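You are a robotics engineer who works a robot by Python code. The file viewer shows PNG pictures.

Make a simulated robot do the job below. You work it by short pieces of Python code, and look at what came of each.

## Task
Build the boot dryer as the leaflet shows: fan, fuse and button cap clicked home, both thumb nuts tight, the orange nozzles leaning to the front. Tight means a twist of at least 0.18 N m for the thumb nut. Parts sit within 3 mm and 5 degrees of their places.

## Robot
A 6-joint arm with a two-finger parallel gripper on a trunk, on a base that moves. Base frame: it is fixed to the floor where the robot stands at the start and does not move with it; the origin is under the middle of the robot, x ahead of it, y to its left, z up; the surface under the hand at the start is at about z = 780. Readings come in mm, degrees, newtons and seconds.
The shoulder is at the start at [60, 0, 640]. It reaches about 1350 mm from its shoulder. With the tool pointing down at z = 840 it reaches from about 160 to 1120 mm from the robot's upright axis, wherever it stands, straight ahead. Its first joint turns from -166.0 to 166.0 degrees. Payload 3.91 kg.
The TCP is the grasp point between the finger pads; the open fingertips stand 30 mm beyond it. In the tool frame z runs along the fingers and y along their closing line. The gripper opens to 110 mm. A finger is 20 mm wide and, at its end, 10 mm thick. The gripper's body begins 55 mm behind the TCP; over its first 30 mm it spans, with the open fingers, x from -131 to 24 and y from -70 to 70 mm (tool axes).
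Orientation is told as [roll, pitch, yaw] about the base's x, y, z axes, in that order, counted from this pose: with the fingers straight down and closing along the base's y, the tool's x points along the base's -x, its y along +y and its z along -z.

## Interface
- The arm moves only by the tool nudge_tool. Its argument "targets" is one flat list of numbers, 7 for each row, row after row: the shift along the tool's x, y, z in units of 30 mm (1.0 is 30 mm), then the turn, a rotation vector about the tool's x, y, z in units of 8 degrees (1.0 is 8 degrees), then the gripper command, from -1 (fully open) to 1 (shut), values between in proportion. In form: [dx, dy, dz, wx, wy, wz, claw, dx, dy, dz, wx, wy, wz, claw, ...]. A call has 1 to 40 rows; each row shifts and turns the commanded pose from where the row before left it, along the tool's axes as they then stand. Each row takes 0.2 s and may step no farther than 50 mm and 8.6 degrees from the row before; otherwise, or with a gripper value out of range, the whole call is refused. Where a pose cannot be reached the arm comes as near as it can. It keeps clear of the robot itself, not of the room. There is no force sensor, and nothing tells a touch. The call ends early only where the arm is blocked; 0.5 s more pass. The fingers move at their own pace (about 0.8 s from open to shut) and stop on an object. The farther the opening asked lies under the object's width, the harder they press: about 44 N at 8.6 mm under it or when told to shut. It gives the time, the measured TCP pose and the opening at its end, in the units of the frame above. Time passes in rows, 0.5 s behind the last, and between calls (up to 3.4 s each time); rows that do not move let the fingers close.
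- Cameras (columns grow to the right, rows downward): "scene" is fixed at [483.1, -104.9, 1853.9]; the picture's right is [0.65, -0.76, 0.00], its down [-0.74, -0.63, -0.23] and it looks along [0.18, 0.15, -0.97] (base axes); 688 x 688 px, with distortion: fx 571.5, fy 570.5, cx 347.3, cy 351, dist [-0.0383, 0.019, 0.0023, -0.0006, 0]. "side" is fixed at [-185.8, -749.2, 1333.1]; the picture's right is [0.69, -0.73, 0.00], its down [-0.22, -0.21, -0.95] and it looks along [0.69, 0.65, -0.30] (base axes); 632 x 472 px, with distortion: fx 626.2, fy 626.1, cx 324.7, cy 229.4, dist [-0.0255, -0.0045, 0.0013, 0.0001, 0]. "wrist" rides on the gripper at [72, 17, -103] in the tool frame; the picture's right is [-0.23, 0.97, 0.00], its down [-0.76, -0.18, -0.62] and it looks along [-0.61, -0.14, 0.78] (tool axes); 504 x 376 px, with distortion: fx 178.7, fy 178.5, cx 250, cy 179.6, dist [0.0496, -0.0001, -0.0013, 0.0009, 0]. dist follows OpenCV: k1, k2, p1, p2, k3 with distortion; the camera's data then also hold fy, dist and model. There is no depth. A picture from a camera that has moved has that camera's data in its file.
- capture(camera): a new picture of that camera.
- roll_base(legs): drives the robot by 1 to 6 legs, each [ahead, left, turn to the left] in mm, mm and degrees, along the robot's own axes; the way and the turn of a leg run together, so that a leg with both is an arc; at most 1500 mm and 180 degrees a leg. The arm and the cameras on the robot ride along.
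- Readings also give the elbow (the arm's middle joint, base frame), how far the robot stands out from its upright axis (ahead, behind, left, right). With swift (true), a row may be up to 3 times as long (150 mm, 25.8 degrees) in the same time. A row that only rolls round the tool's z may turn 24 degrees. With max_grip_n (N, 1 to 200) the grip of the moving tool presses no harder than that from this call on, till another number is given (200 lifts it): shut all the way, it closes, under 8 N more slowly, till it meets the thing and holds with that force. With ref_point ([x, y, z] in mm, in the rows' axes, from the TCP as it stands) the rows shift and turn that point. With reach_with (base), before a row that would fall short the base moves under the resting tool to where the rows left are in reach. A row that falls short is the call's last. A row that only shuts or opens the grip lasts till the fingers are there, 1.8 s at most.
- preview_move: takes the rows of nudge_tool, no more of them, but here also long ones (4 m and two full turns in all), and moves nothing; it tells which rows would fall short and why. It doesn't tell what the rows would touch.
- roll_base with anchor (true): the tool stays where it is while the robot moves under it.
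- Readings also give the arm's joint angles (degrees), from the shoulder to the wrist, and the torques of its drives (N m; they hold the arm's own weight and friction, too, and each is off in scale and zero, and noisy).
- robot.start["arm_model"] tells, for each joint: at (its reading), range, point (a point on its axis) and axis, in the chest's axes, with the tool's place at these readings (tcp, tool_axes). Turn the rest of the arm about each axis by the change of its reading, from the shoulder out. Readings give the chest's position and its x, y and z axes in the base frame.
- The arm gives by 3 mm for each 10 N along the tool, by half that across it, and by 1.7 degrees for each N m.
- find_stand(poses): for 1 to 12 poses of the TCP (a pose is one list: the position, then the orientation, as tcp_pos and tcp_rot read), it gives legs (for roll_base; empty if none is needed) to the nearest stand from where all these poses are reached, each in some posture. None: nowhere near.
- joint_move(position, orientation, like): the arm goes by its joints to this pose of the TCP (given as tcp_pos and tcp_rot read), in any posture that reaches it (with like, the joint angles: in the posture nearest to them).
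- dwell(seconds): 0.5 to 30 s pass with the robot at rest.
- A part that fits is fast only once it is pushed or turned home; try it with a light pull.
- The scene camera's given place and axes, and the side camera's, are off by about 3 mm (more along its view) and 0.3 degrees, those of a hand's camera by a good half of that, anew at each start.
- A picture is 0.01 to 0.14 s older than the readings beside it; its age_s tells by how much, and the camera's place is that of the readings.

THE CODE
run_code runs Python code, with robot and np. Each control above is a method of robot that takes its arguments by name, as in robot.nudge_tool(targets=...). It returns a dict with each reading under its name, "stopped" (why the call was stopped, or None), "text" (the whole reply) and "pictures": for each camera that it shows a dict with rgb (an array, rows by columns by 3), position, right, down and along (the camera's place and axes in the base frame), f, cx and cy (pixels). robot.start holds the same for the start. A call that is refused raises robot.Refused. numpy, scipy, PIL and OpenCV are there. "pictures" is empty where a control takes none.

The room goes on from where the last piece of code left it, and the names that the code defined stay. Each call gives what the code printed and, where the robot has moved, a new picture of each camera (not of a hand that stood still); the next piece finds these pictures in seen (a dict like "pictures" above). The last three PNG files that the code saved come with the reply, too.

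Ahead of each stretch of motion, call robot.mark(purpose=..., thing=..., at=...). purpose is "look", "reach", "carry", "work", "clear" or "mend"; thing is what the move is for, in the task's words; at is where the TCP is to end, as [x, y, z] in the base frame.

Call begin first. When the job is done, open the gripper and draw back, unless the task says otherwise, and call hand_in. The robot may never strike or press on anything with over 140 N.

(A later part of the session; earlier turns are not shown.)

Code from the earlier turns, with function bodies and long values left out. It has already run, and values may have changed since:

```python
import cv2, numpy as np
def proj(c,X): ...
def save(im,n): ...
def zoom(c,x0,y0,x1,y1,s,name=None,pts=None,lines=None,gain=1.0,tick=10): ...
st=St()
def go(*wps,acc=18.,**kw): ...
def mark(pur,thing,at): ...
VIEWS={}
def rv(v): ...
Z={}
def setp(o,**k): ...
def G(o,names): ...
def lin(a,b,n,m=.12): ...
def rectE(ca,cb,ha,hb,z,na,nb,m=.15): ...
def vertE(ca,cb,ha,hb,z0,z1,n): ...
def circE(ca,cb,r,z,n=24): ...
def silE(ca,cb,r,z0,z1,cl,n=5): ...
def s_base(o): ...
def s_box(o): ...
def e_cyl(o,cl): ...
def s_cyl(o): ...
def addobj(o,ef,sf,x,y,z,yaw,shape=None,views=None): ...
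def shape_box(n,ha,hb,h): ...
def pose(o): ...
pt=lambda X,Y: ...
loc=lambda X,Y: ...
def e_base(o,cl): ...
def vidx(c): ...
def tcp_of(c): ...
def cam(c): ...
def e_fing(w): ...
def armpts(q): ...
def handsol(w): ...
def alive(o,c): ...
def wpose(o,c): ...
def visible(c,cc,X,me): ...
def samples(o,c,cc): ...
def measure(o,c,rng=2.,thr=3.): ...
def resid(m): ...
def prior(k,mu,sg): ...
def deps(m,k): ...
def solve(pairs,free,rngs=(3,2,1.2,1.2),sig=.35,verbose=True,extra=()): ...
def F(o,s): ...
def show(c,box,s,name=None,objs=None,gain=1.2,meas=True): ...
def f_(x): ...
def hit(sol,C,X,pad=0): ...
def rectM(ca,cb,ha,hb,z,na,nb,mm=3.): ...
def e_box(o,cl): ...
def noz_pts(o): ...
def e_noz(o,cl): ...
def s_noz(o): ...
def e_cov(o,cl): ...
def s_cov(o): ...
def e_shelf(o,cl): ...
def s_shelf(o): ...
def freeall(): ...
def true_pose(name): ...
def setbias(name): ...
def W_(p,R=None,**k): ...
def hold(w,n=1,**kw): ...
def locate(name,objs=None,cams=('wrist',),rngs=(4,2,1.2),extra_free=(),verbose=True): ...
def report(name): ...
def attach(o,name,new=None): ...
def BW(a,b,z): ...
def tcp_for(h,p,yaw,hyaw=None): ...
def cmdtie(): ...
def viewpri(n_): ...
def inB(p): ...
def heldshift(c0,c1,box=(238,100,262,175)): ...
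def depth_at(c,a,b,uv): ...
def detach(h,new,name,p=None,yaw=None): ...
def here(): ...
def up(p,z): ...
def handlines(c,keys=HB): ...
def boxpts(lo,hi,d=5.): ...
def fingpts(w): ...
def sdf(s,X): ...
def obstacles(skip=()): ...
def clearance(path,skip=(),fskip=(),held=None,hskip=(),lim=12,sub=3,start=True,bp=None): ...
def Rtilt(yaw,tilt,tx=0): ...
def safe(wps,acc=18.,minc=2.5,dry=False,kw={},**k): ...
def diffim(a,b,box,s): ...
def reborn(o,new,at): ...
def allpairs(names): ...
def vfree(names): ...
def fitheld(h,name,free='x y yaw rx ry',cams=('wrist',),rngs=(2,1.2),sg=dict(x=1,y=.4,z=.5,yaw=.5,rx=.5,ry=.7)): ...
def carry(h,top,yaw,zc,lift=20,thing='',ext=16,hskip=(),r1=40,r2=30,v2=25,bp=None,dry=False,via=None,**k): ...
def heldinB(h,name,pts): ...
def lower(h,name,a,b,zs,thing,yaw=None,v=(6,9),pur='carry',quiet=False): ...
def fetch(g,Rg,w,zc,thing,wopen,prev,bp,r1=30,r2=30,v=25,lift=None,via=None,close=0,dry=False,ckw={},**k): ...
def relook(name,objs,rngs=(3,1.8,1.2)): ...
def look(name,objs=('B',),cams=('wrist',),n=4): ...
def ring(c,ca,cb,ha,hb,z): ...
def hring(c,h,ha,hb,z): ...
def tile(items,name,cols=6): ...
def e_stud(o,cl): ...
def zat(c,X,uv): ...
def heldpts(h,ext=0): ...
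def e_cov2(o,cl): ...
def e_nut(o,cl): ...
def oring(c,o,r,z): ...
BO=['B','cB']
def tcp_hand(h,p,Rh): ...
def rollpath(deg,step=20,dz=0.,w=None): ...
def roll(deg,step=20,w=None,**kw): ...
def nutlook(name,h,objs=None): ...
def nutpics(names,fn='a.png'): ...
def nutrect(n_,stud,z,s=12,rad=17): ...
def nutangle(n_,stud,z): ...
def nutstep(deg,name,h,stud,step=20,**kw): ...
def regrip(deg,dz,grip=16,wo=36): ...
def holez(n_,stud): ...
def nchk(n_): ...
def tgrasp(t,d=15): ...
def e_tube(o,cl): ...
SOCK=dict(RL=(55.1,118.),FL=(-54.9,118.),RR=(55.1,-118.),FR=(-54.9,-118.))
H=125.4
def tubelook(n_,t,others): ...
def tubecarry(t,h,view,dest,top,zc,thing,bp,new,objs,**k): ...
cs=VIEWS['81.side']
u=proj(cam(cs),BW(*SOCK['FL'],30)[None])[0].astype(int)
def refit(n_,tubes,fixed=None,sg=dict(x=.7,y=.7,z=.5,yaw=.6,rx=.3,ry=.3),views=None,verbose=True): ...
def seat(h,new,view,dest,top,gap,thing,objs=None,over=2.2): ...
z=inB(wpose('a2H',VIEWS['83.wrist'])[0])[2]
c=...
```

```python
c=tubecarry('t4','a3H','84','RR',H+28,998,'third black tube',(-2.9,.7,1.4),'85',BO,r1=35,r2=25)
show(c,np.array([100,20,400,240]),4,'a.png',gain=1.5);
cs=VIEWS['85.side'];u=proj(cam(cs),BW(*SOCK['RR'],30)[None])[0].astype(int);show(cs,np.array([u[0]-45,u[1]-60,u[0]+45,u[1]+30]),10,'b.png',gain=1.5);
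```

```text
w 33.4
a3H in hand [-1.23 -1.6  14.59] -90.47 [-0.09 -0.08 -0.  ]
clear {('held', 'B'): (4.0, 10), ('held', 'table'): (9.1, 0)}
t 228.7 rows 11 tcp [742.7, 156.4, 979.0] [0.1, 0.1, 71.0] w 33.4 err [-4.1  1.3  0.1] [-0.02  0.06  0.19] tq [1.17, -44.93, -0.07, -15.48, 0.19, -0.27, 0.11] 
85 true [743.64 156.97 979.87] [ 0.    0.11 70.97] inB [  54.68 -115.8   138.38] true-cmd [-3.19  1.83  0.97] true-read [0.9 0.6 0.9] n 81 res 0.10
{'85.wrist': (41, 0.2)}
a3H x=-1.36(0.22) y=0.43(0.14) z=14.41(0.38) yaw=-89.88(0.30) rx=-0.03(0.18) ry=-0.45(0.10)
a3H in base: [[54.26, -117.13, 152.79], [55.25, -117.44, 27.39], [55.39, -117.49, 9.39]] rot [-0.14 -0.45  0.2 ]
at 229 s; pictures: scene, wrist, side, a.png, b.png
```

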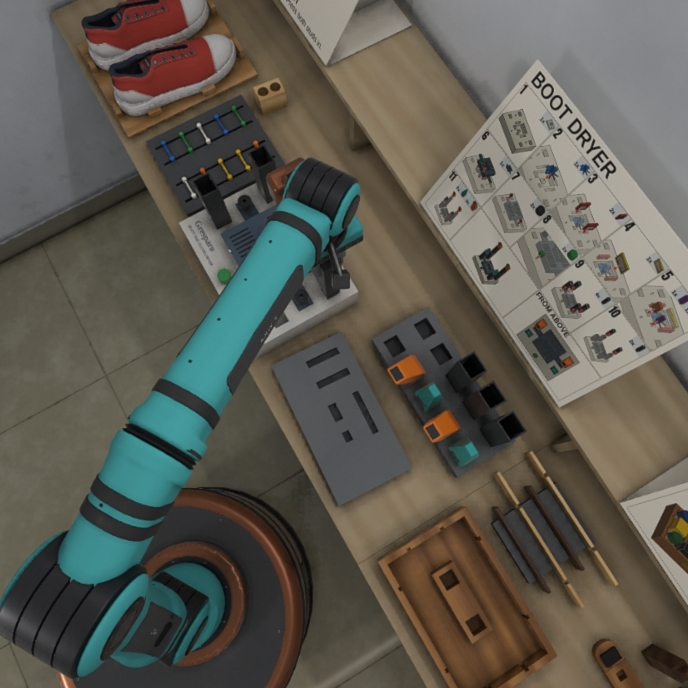

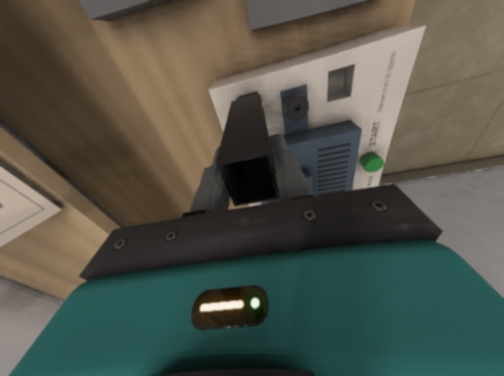

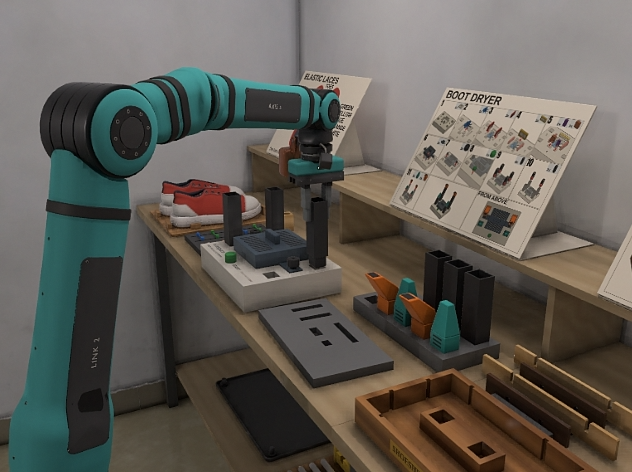

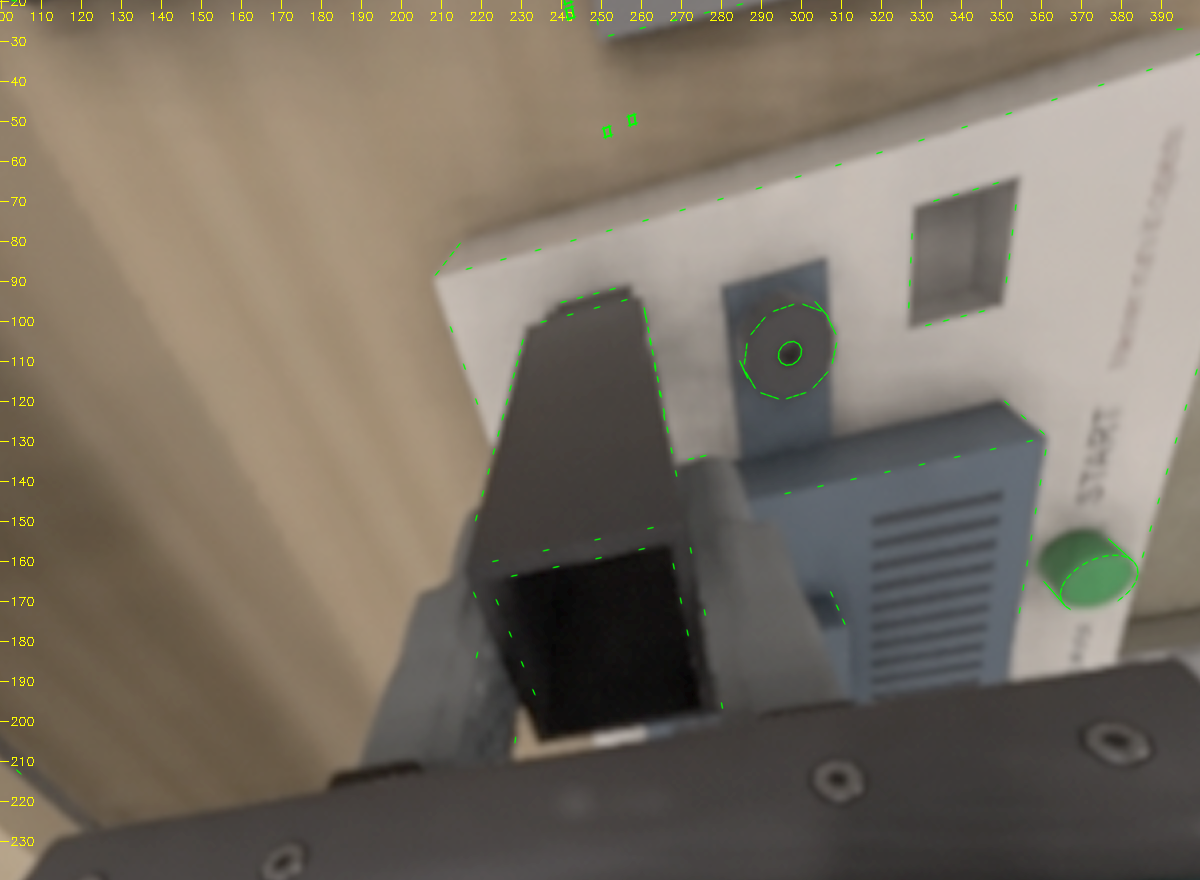

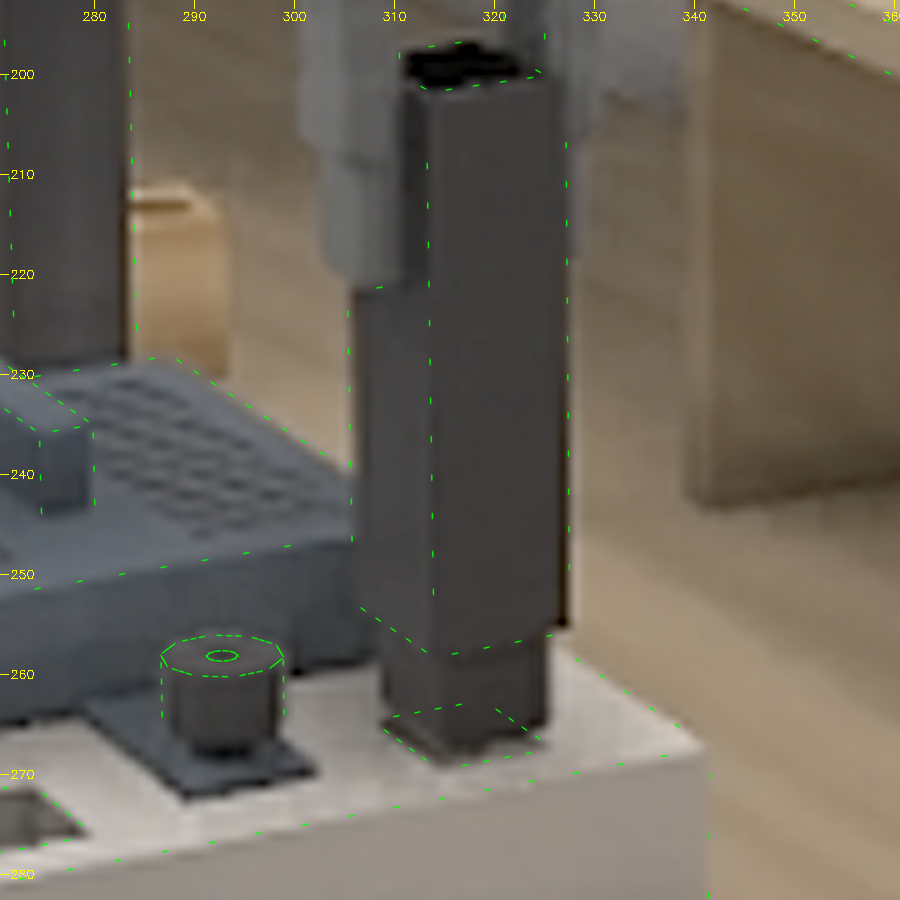

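```python
lower('a3H','85',*SOCK['RR'],[H+25.5,H+14],'third black tube',v=(6,7))
c=look('86',BO);heldinB('a3H','86',[(0,0,0),(0,0,-H)])
z=inB(wpose('a3H',c)[0])[2]
if abs(z-H-14)<1.5:
    seat('a3H','RR','87','RR',H,z-H,'third black tube');
```

```text
bias [-3.19  1.83  0.97] [-0.07 -0.03  0.16]
t 229.9 rows 3 tcp [743.3, 155.1, 965.4] [0.5, -0.1, 70.4] w 33.4 err [-3.9  1.  -0.1] [ 0.02 -0.01 -0.21] tq [2.7, -45.57, -0.83, -15.02, 0.22, -0.26, -0.12] 
86 true [744.   155.85 965.96] [ 0.42 -0.12 70.45] inB [  55.39 -116.74  124.46] true-cmd [-3.25  1.74  0.44] true-read [0.7 0.8 0.6] n 77 res 0.10
a3H in base: [[55.06, -118.13, 138.87], [55.14, -117.94, 13.47]] rot [ 0.09 -0.03 -0.32]
t 230.8 rows 3 tcp [744.8, 156.1, 952.7] [0.6, 0.0, 70.4] w 33.4 err [-2.4  2.   2.8] [-0.04  0.12 -0.21] tq [0.97, -41.48, 0.45, -14.38, 0.25, -0.34, 0.01] 
87 true [744.39 155.96 953.72] [ 5.700e-01 -2.000e-02  7.047e+01] inB [  55.73 -116.51  112.22] true-cmd [-2.85  1.84  3.87] true-read [-0.4 -0.1  1. ] n 72 res 0.12
a3H in base: [[55.44, -117.88, 126.63], [55.19, -117.9, 1.23]] rot [-0.01  0.11 -0.3 ]
at 231 s; pictures: scene, wrist, side
```

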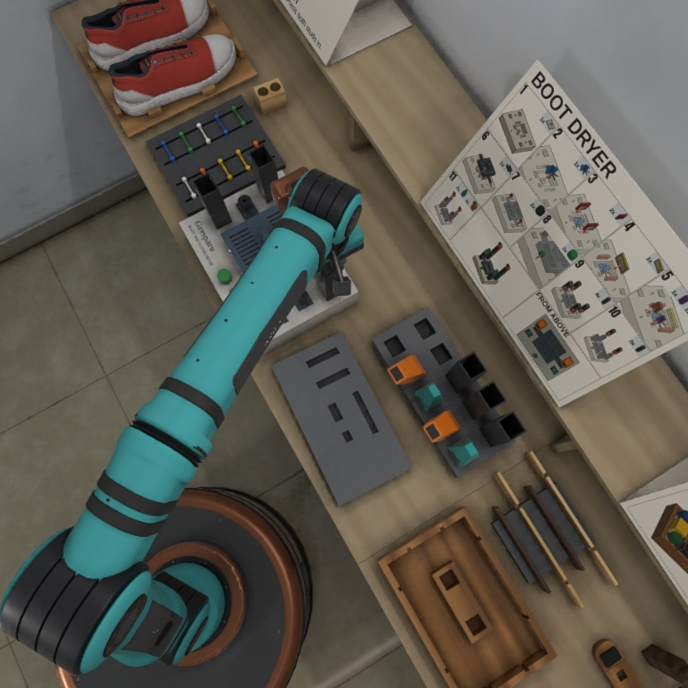

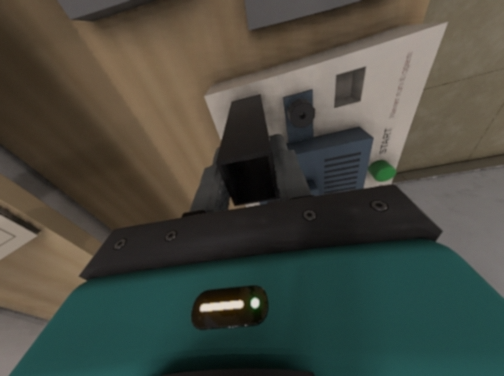

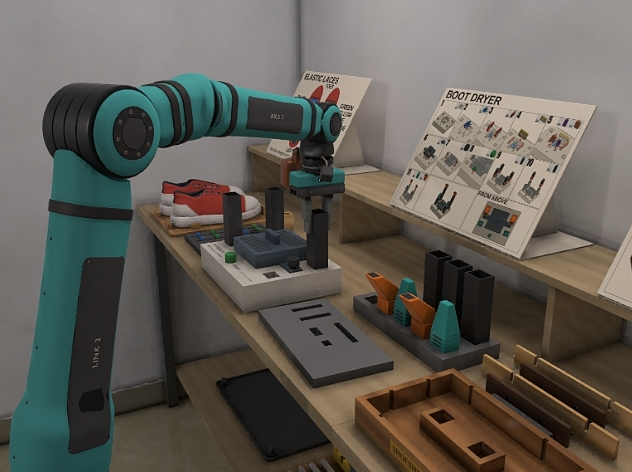

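```python
H=125.9;Z['tube.h']=H
detach('a3H','RR','87',p=BW(*SOCK['RR'],H),yaw=Z['B.yaw'])
setp('FL',z=Z['B.z']+H);setp('RL',**dict(zip('xyz',BW(*SOCK['RL'],H))),yaw=Z['B.yaw'],rx=0,ry=0)
st.bp=np.array([-2.9,1.8,1.2]);st.bR=rv((-.05,.1,-.1))
setp('t3',yaw=-19.4,z=936.2)
g,Rg=tgrasp('t3')
fetch(g,Rg,48,1010,'fourth black tube',48,'third black tube',(-4.,0.,1.3),r1=20,r2=40,close=None)
c=tubelook('88','t3',['t2','t1'])
show(c,np.array([100,0,400,240]),4,'a.png',gain=1.6);
```

```text
clear {('fing', 'RR'): (3.9, 2), ('fing', 't3'): (7.4, 12)} 13
t 235.1 rows 13 tcp [770.5, -139.1, 920.7] [0.0, -0.1, 70.4] w 48.3 err [-4.3 -0.2  0.8] [ 0.04  0.07 -0.3 ] tq [1.82, -46.91, -0.12, -15.5, 0.17, -0.14, 0.12] 
88 true [ 770.6  -138.98  920.19] [ 2.400e-01 -2.000e-02  7.045e+01] inB [ 177.04 -386.62   78.7 ] true-cmd [-4.17 -0.12  0.29] true-read [ 0.1  0.1 -0.5] n 100 res 0.32
{'88.wrist': (100, 0.3)}
v88 x=0.07(0.07) y=0.13(0.06) z=-0.48(0.19) rx=0.01(0.05) ry=0.22(0.06) rz=0.07(0.05)
t3 x=770.69(0.13) y=-138.73(0.20) z=936.06(0.31) yaw=-19.40(0.19) rx=0.05(0.19) ry=-0.15(0.12)
tube in hand [ 0.28  0.02 15.84] true-cmd [-4.2  -0.12  0.32]
bias [-4.2  -0.12  0.32] [ 0.06  0.29 -0.23]
at 235 s; pictures: scene, wrist, side, a.png
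```

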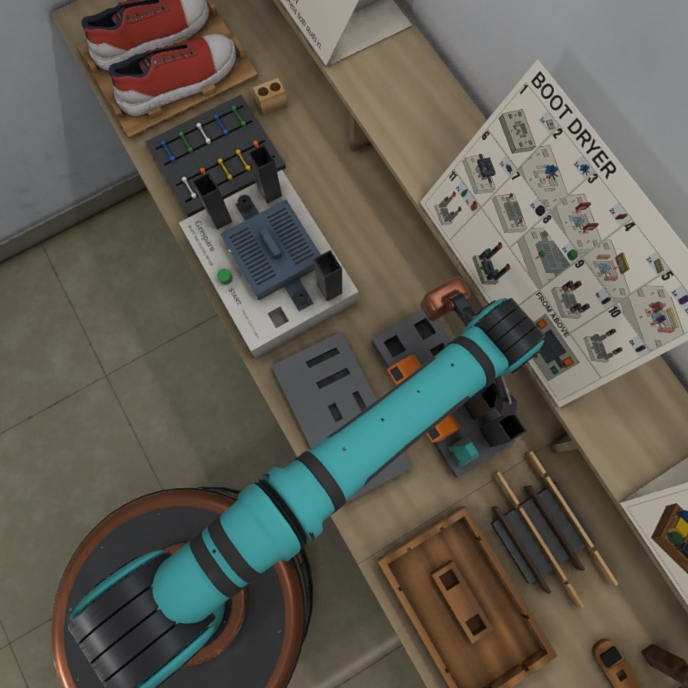

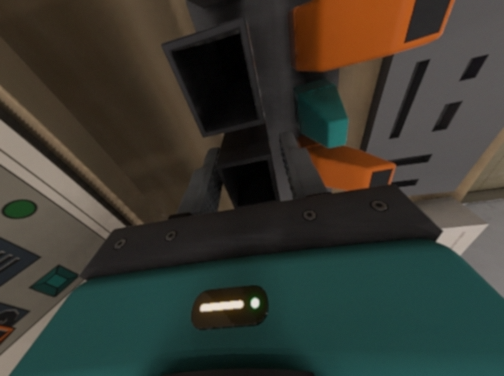

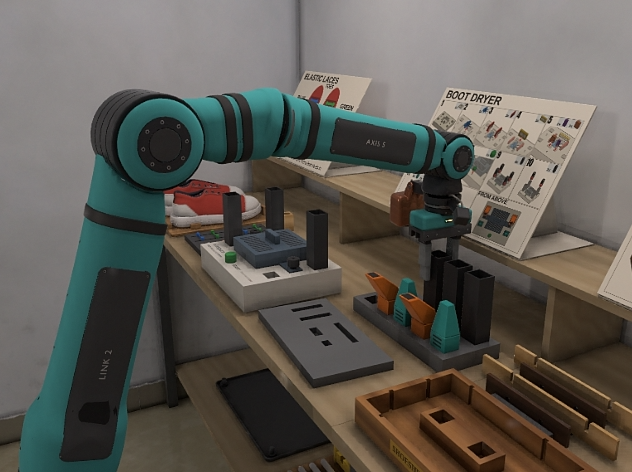

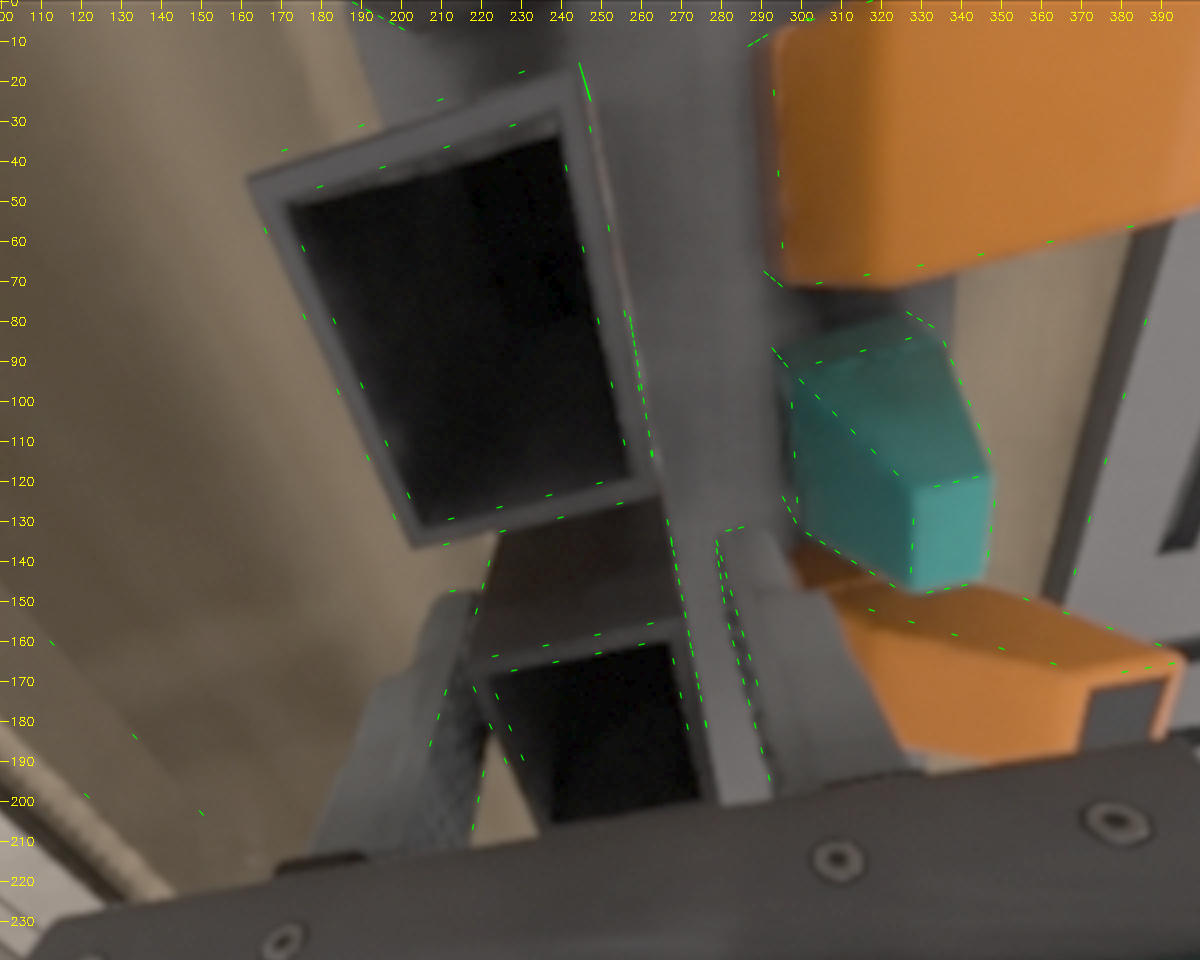

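```python
c=tubecarry('t3','a4H','88','FR',H+29,1046,'fourth black tube',(-3.3,1.3,1.3),'89',BO,r1=30,r2=45)
show(c,np.array([100,20,400,240]),4,'a.png',gain=1.5);
cs=VIEWS['89.side'];u=proj(cam(cs),BW(*SOCK['FR'],30)[None])[0].astype(int);show(cs,np.array([u[0]-45,u[1]-60,u[0]+45,u[1]+30]),10,'b.png',gain=1.5);
```

```text
w 33.3
a4H in hand [ 0.28  0.02 15.84] -89.87 [ 0.01 -0.37  0.  ]
clear {('held', 'B'): (4.9, 15), ('held', 'table'): (9.4, 0)}
t 239.9 rows 16 tcp [639.4, 190.8, 979.8] [0.5, 0.0, 70.9] w 33.3 err [-3.3  1.6  0.5] [ 0.1   0.42 -0.18] tq [1.33, -33.26, 0.24, -15.89, 0.0, -0.32, 0.08] 
89 true [640.32 190.75 979.83] [4.9e-01 3.0e-02 7.1e+01] inB [ -53.99 -117.71  138.33] true-cmd [-2.39  1.59  0.57] true-read [ 0.9 -0.1  0. ] n 55 res 0.15
{'89.wrist': (37, 0.13)}
a4H x=0.36(0.22) y=0.46(0.15) z=15.58(0.36) yaw=-89.87(0.30) rx=0.05(0.18) ry=-0.39(0.09)
a4H in base: [[-54.32, -117.34, 153.92], [-54.55, -117.3, 28.02], [-54.58, -117.29, 10.02]] rot [0.02 0.11 0.24]
at 240 s; pictures: scene, wrist, side, a.png, b.png
```

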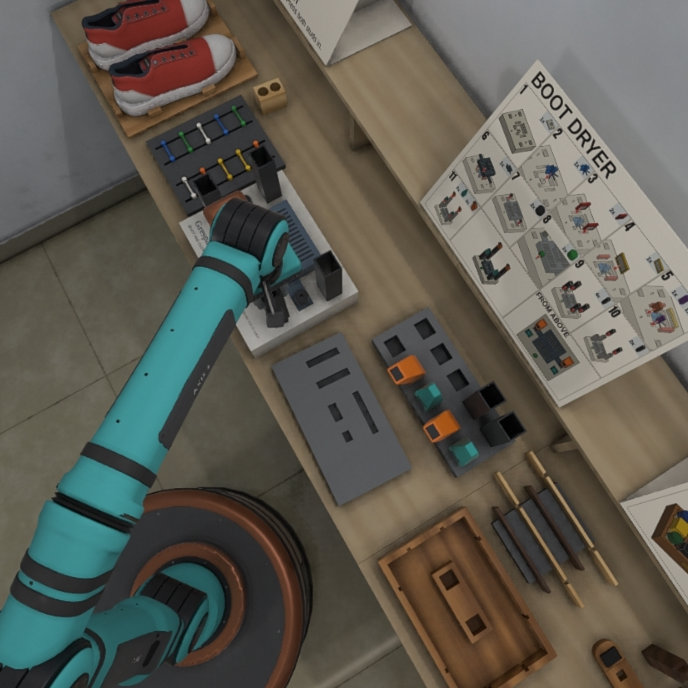

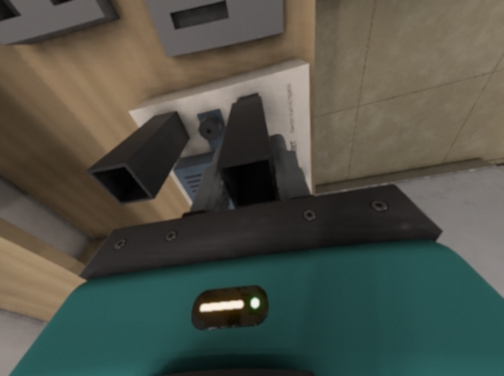

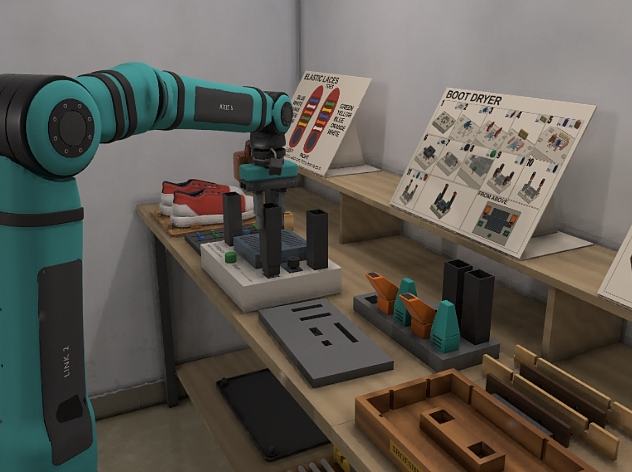

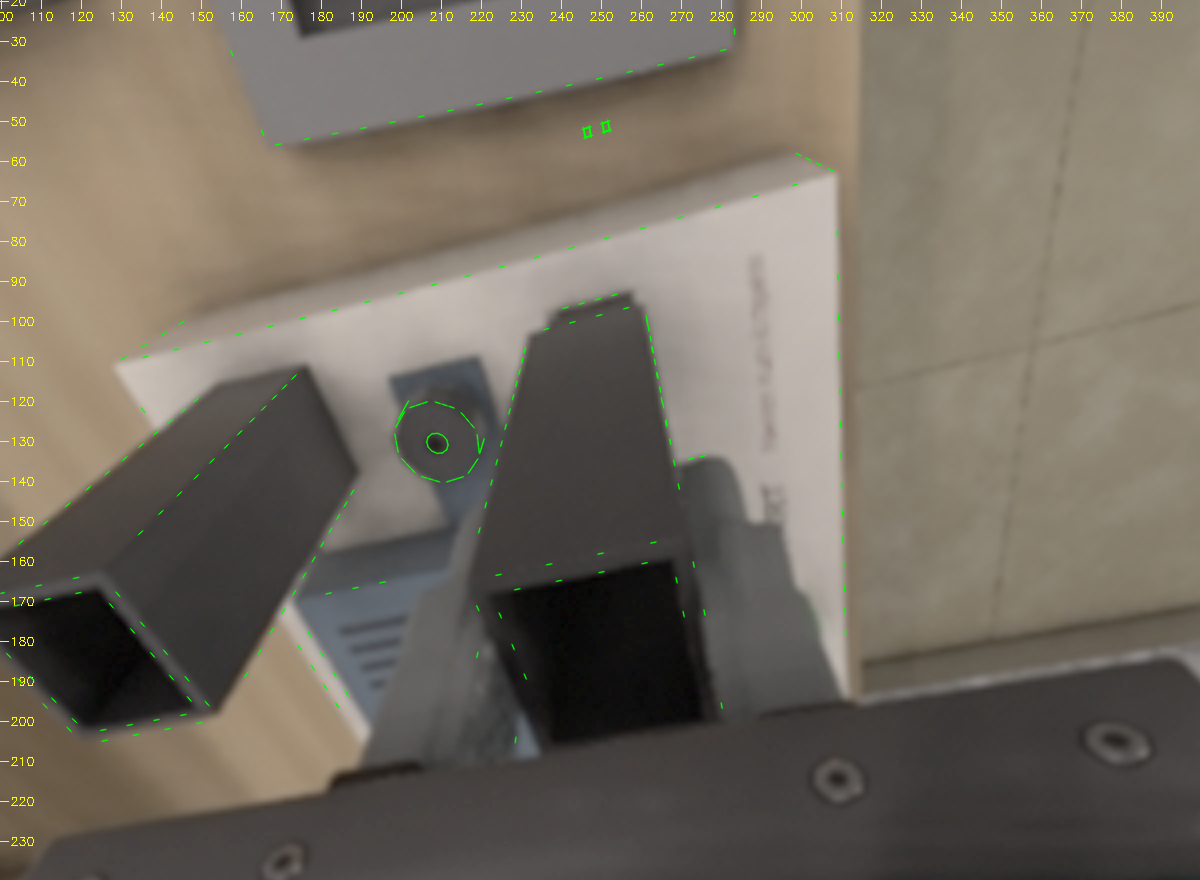

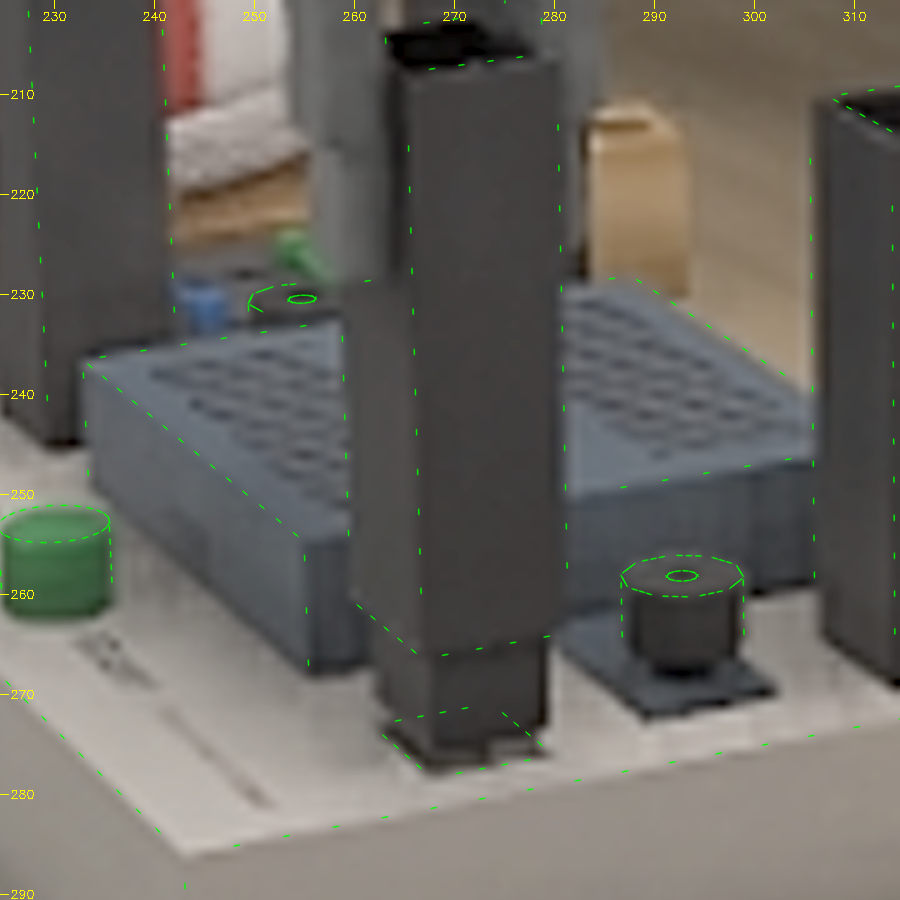

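```python
lower('a4H','89',*SOCK['FR'],[H+25.5,H+14],'fourth black tube',v=(6,7))
c=look('90',BO);heldinB('a4H','90',[(0,0,0),(0,0,-H)])
z=inB(wpose('a4H',c)[0])[2]
if abs(z-H-14)<1.5:
    seat('a4H','FR','91','FR',H,z-H,'fourth black tube');
```

```text
bias [-2.39  1.59  0.57] [ 0.06  0.42 -0.07]
t 241.2 rows 3 tcp [638.7, 189.9, 965.7] [0.4, -0.2, 70.9] w 33.3 err [-3.3  1.2  0.5] [0.31 0.35 0.06] tq [2.16, -33.3, 0.84, -15.95, 0.15, -0.03, -0.03] 
90 true [639.38 190.11 965.83] [ 0.41 -0.16 70.99] inB [ -54.67 -118.62  124.33] true-cmd [-2.59  1.4   0.59] true-read [0.7 0.2 0.1] n 49 res 0.17
a4H in base: [[-55.02, -118.31, 139.92], [-55.06, -117.82, 14.02]] rot [0.22 0.02 0.22]
t 242.2 rows 4 tcp [639.5, 190.1, 950.8] [0.4, -0.1, 70.9] w 33.3 err [-2.5  1.4  1.8] [0.21 0.38 0.06] tq [1.17, -30.01, -0.35, -13.7, 0.29, -0.41, 0.07] 
91 true [639.57 190.05 951.99] [ 0.38 -0.12 70.96] inB [ -54.48 -118.61  110.49] true-cmd [-2.4   1.35  2.97] true-read [ 0.1 -0.   1.2] n 43 res 0.15
a4H in base: [[-54.83, -118.28, 126.08], [-54.83, -117.91, 0.18]] rot [ 0.17 -0.    0.19]
at 242 s; pictures: scene, wrist, side
```

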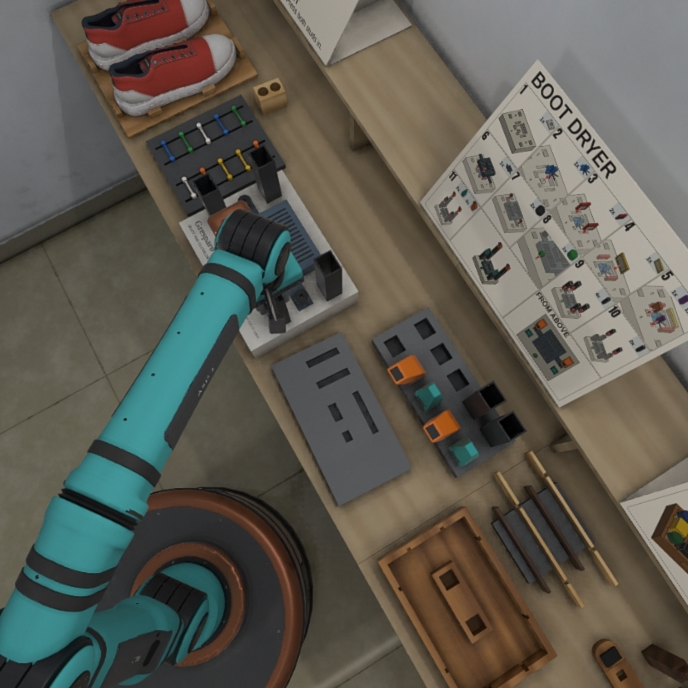

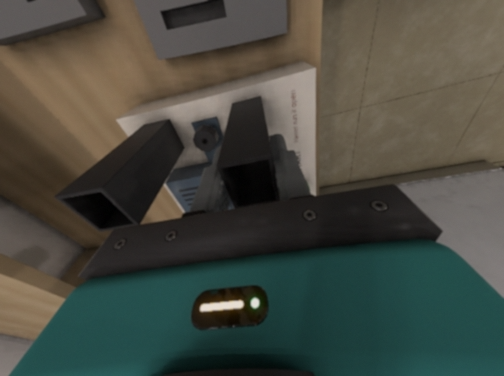

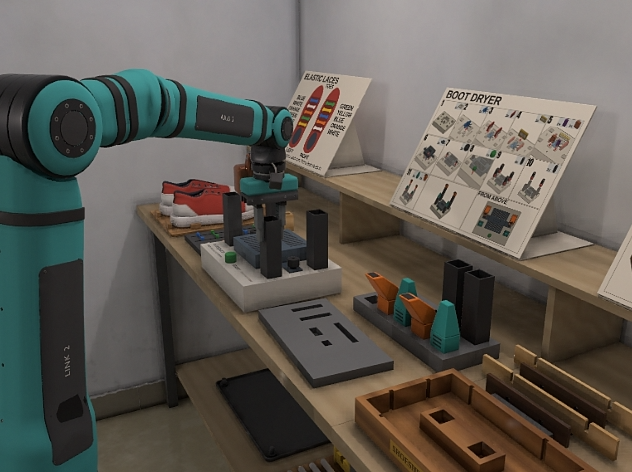

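```python
detach('a4H','FR','91',p=BW(*SOCK['FR'],H),yaw=Z['B.yaw'])
st.bp=np.array([-2.4,1.35,.8]);st.bR=rv((.05,.3,-.1))
setp('t2',yaw=-19.4,z=936.2)
g,Rg=tgrasp('t2')
fetch(g,Rg,48,1010,'fifth black tube',48,'fourth black tube',(-4.2,-.3,.6),r1=20,r2=40,close=None)
c=tubelook('92','t2',['t1','g2','g1'])
show(c,np.array([100,0,400,240]),4,'a.png',gain=1.6);
```

```text
clear {('fing', 'FR'): (3.1, 2), ('fing', 't2'): (7.3, 15)} 16
t 246.9 rows 16 tcp [751.4, -193.9, 920.1] [0.0, 0.0, 70.4] w 48.3 err [-4.6 -0.5 -0.5] [ 0.05  0.3  -0.3 ] tq [1.0, -47.47, 0.42, -15.38, 0.31, -0.02, 0.07] 
92 true [ 751.51 -194.14  920.29] [ 1.100e-01 -5.000e-02  7.037e+01] inB [ 177.05 -444.99   78.8 ] true-cmd [-4.46 -0.74 -0.31] true-read [ 0.1 -0.2  0.2] n 133 res 0.52
{'92.wrist': (129, 0.4)}
v92 x=0.12(0.06) y=-0.32(0.05) z=0.23(0.17) rx=0.08(0.04) ry=0.09(0.07) rz=-0.06(0.04)
t2 x=751.74(0.13) y=-193.71(0.21) z=936.16(0.31) yaw=-19.50(0.20) rx=0.02(0.20) ry=-0.24(0.12)
tube in hand [ 0.57 -0.   15.83] true-cmd [-4.46 -0.83 -0.27]
bias [-4.46 -0.83 -0.27] [ 0.13  0.39 -0.35]
at 247 s; pictures: scene, wrist, side, a.png
```

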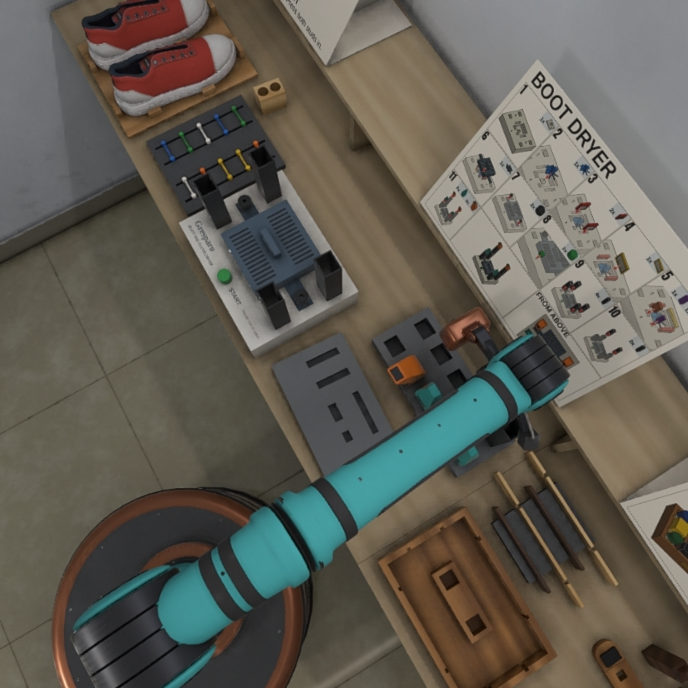

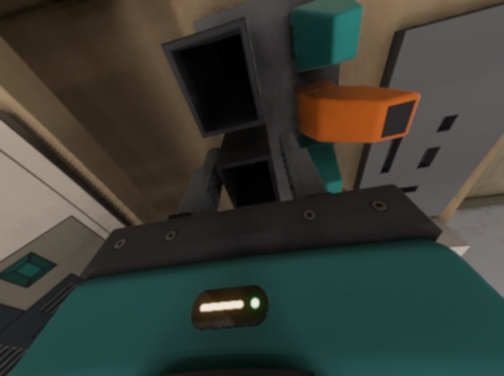

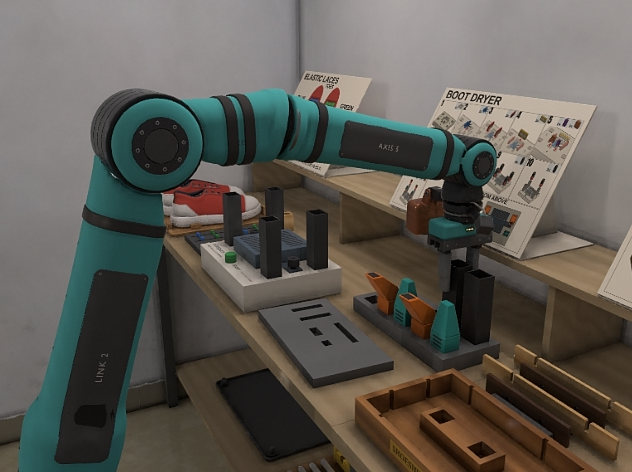

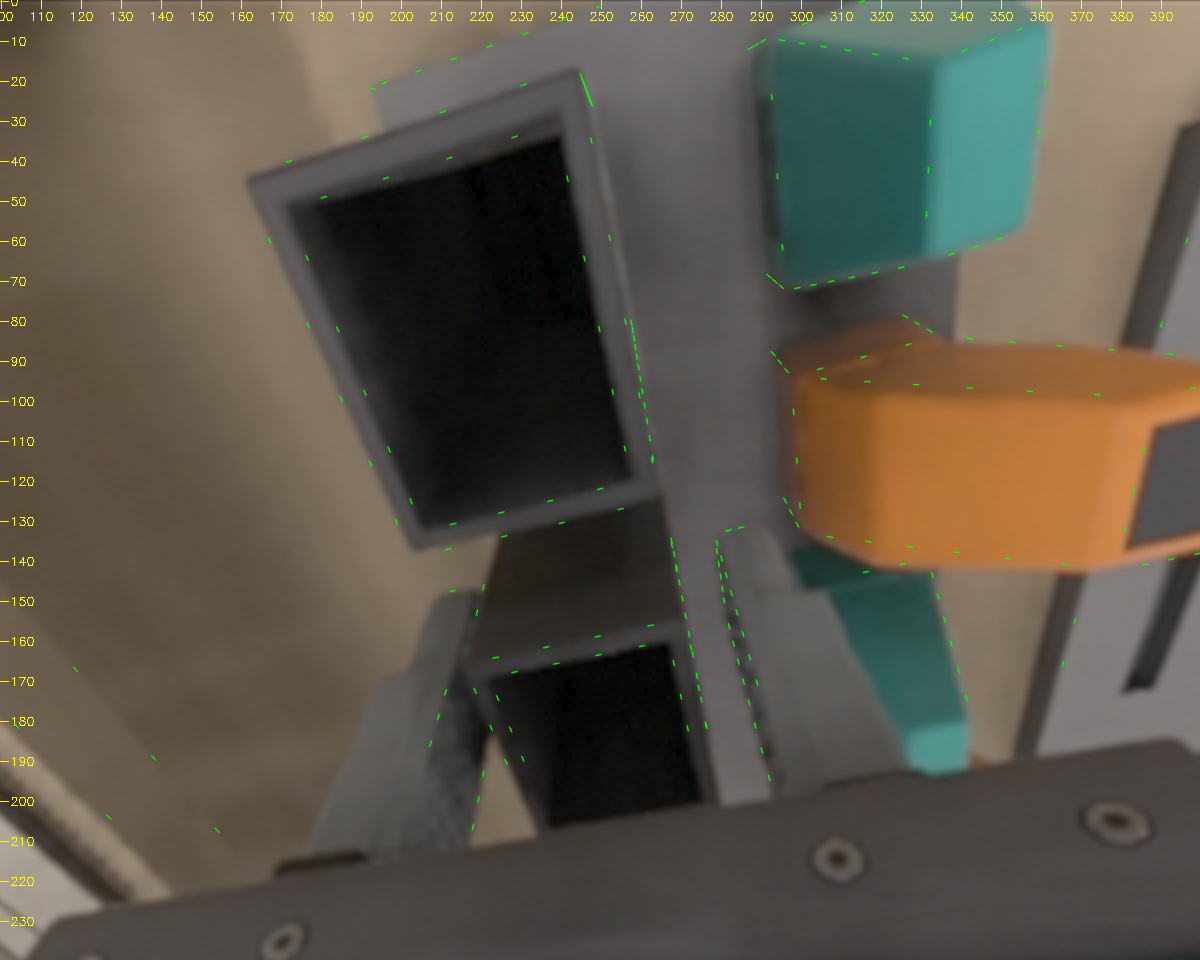

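```python
c=tubecarry('t2','a5H','92','RL',2*H+30,1124,'fifth black tube',(-2.4,.8,1.),'93',BO+['nL'],r1=110,r2=25)
refit('93',['RL','FL'],fixed=BO+['nL']);heldinB('a5H','93',[(0,0,0),(0,0,-H),(0,0,-H-24)])
show(c,np.array([170,30,340,180]),7,'a.png',gain=1.5);
cs=VIEWS['93.side'];u=proj(cam(cs),BW(*SOCK['RL'],H+30)[None])[0].astype(int);show(cs,np.array([u[0]-45,u[1]-60,u[0]+45,u[1]+30]),10,'b.png',gain=1.5);
```

```text
w 33.0
a5H in hand [ 0.57 -0.   15.83] -89.85 [-0.02 -0.35 -0.  ]
clear {('held', 'RL'): (5.9, 19), ('held', 'table'): (9.8, 0)}
t 253.1 rows 20 tcp [819.6, 376.5, 1105.6] [-0.1, 0.0, 71.1] w 33.0 err [-3.3  0.1 -0.9] [-0.02 -0.03 -0.1 ] tq [1.88, -63.41, 0.23, -13.82, 0.29, -0.3, -0.01] 
93 true [ 820.63  376.83 1105.83] [-7.000e-02 -7.000e-02  7.112e+01] inB [ 55.47 117.14 264.33] true-cmd [-2.29  0.46 -0.64] true-read [1.  0.3 0.2] n 73 res 0.30
{'93.wrist': (34, 0.22)}
a5H x=-0.56(0.22) y=0.45(0.14) z=15.47(0.36) yaw=-90.02(0.35) rx=-0.27(0.19) ry=-0.01(0.12)
a5H in base: [[55.0, 116.56, 279.81], [55.19, 116.13, 153.91], [55.22, 116.07, 135.91]] rot [-0.2  -0.09  0.2 ]
{'93.wrist': (136, 0.23)}
v93 x=1.05(0.44) y=0.45(0.47) z=0.42(0.41) rx=0.04(0.11) ry=-0.00(0.09) rz=-0.01(0.11)
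RL x=820.71(0.38) y=377.80(0.39) z=967.39(0.50) yaw=-19.05(0.57) rx=-0.01(0.26) ry=0.00(0.19)
FL x=716.25(0.29) y=413.41(0.29) z=967.16(0.46) yaw=-19.25(0.30) rx=0.12(0.19) ry=0.15(0.23)
RL top [ 55.23 118.09 125.9 ] foot [ 55.22 118.06  -0.  ] yaw 0.05
FL top [-55.13 117.55 125.67] foot [-55.47 117.8   -0.23] yaw -0.14
tcp [ 55.45 117.26 264.52] true-cmd [-2.27  0.58 -0.45]
a5H in base: [[54.98, 116.69, 280.0], [55.2, 116.17, 154.1], [55.24, 116.07, 130.1]] rot [-0.24 -0.1   0.18]
at 253 s; pictures: scene, wrist, side, a.png, b.png
```

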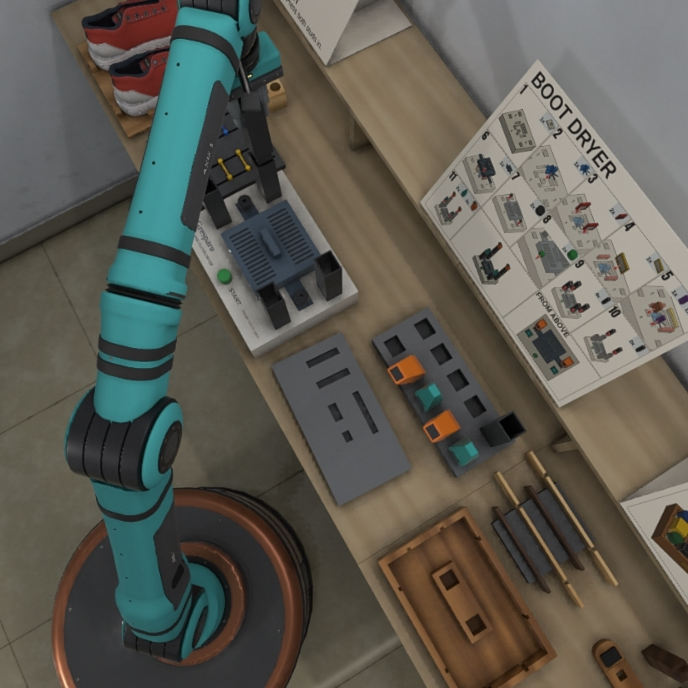

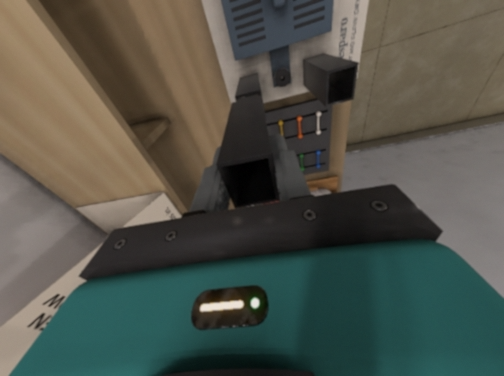

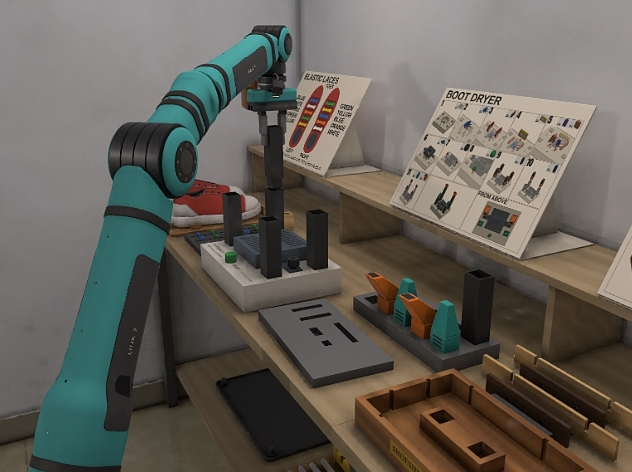

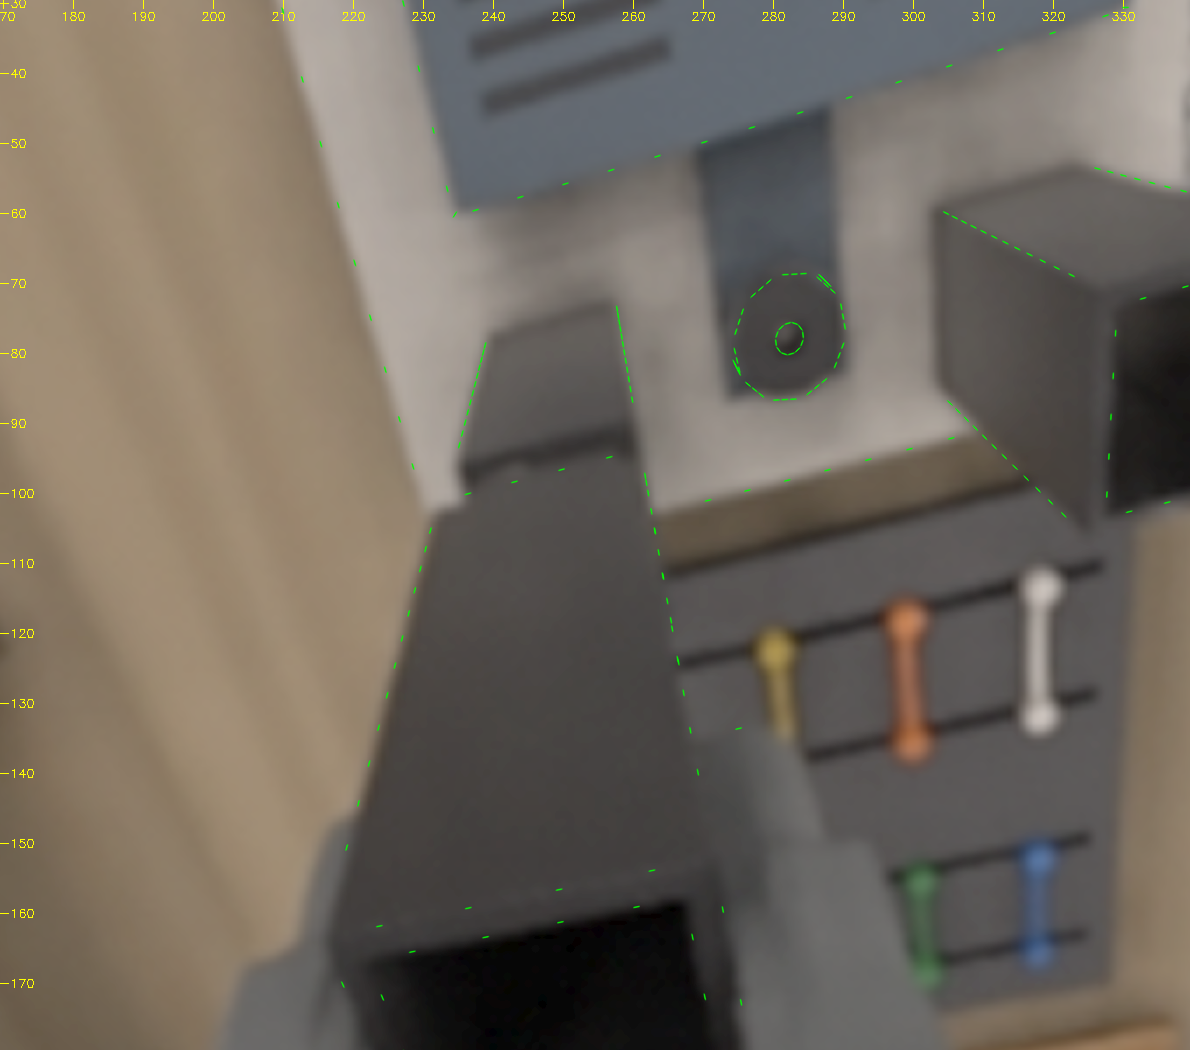

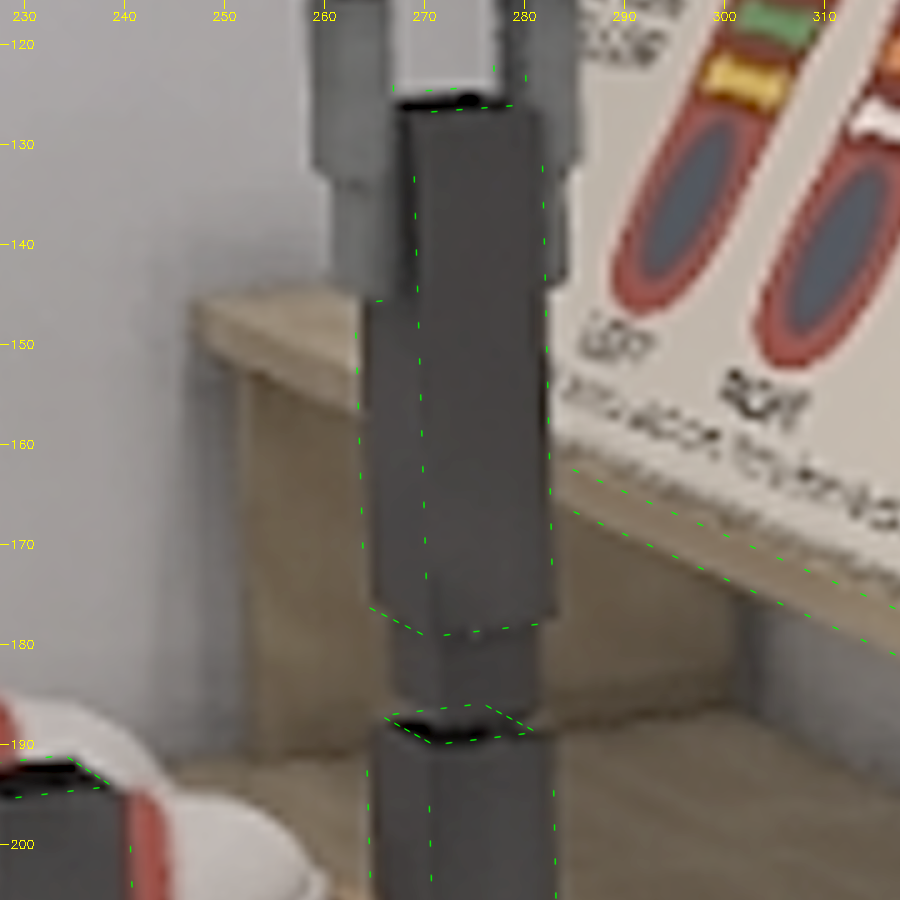

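```python
def overlay(c,box,s,segs,gain=2):
    cc=cam(c);z=zoom(c,*box,s,gain=gain)
    for P,col in segs:
        u=(proj(cc,np.array(P))-np.array(box[:2])+.5)*s-.5
        for q in u:cv2.circle(z,tuple(int(v) for v in q*16),24,col,-1,cv2.LINE_AA,4)
    return z
def rimpts(p,R,ha,hb,z,n=6):
    t=np.linspace(-1,1,n);L=[(ha*x,-hb,z) for x in t]+[(s*ha,-hb+d,z) for s in(-1,1) for d in(3,6,9)]
    return np.array(L)@R.T+p
ha,hb,ia,ib=G('tube','ha hb ia ib');box=(224,82,270,112)
def rimview(n_,h,low):
    c=VIEWS[n_+'.wrist'];p,R=wpose(h,c);segs=[(rimpts(p,R,ha,hb,-H),(0,255,0))]
    if low:q,Q=pose(low);segs+=[(rimpts(q,Q,ha,hb,0),(255,0,0)),(rimpts(q,Q,ia,ib,0),(255,255,0))]
    return overlay(c,box,20,segs)
save(np.vstack([rimview('93','a5H','RL'),rimview('89','a4H',None)]),'a.png')
```

```text
at 253 s; pictures: a.png
```

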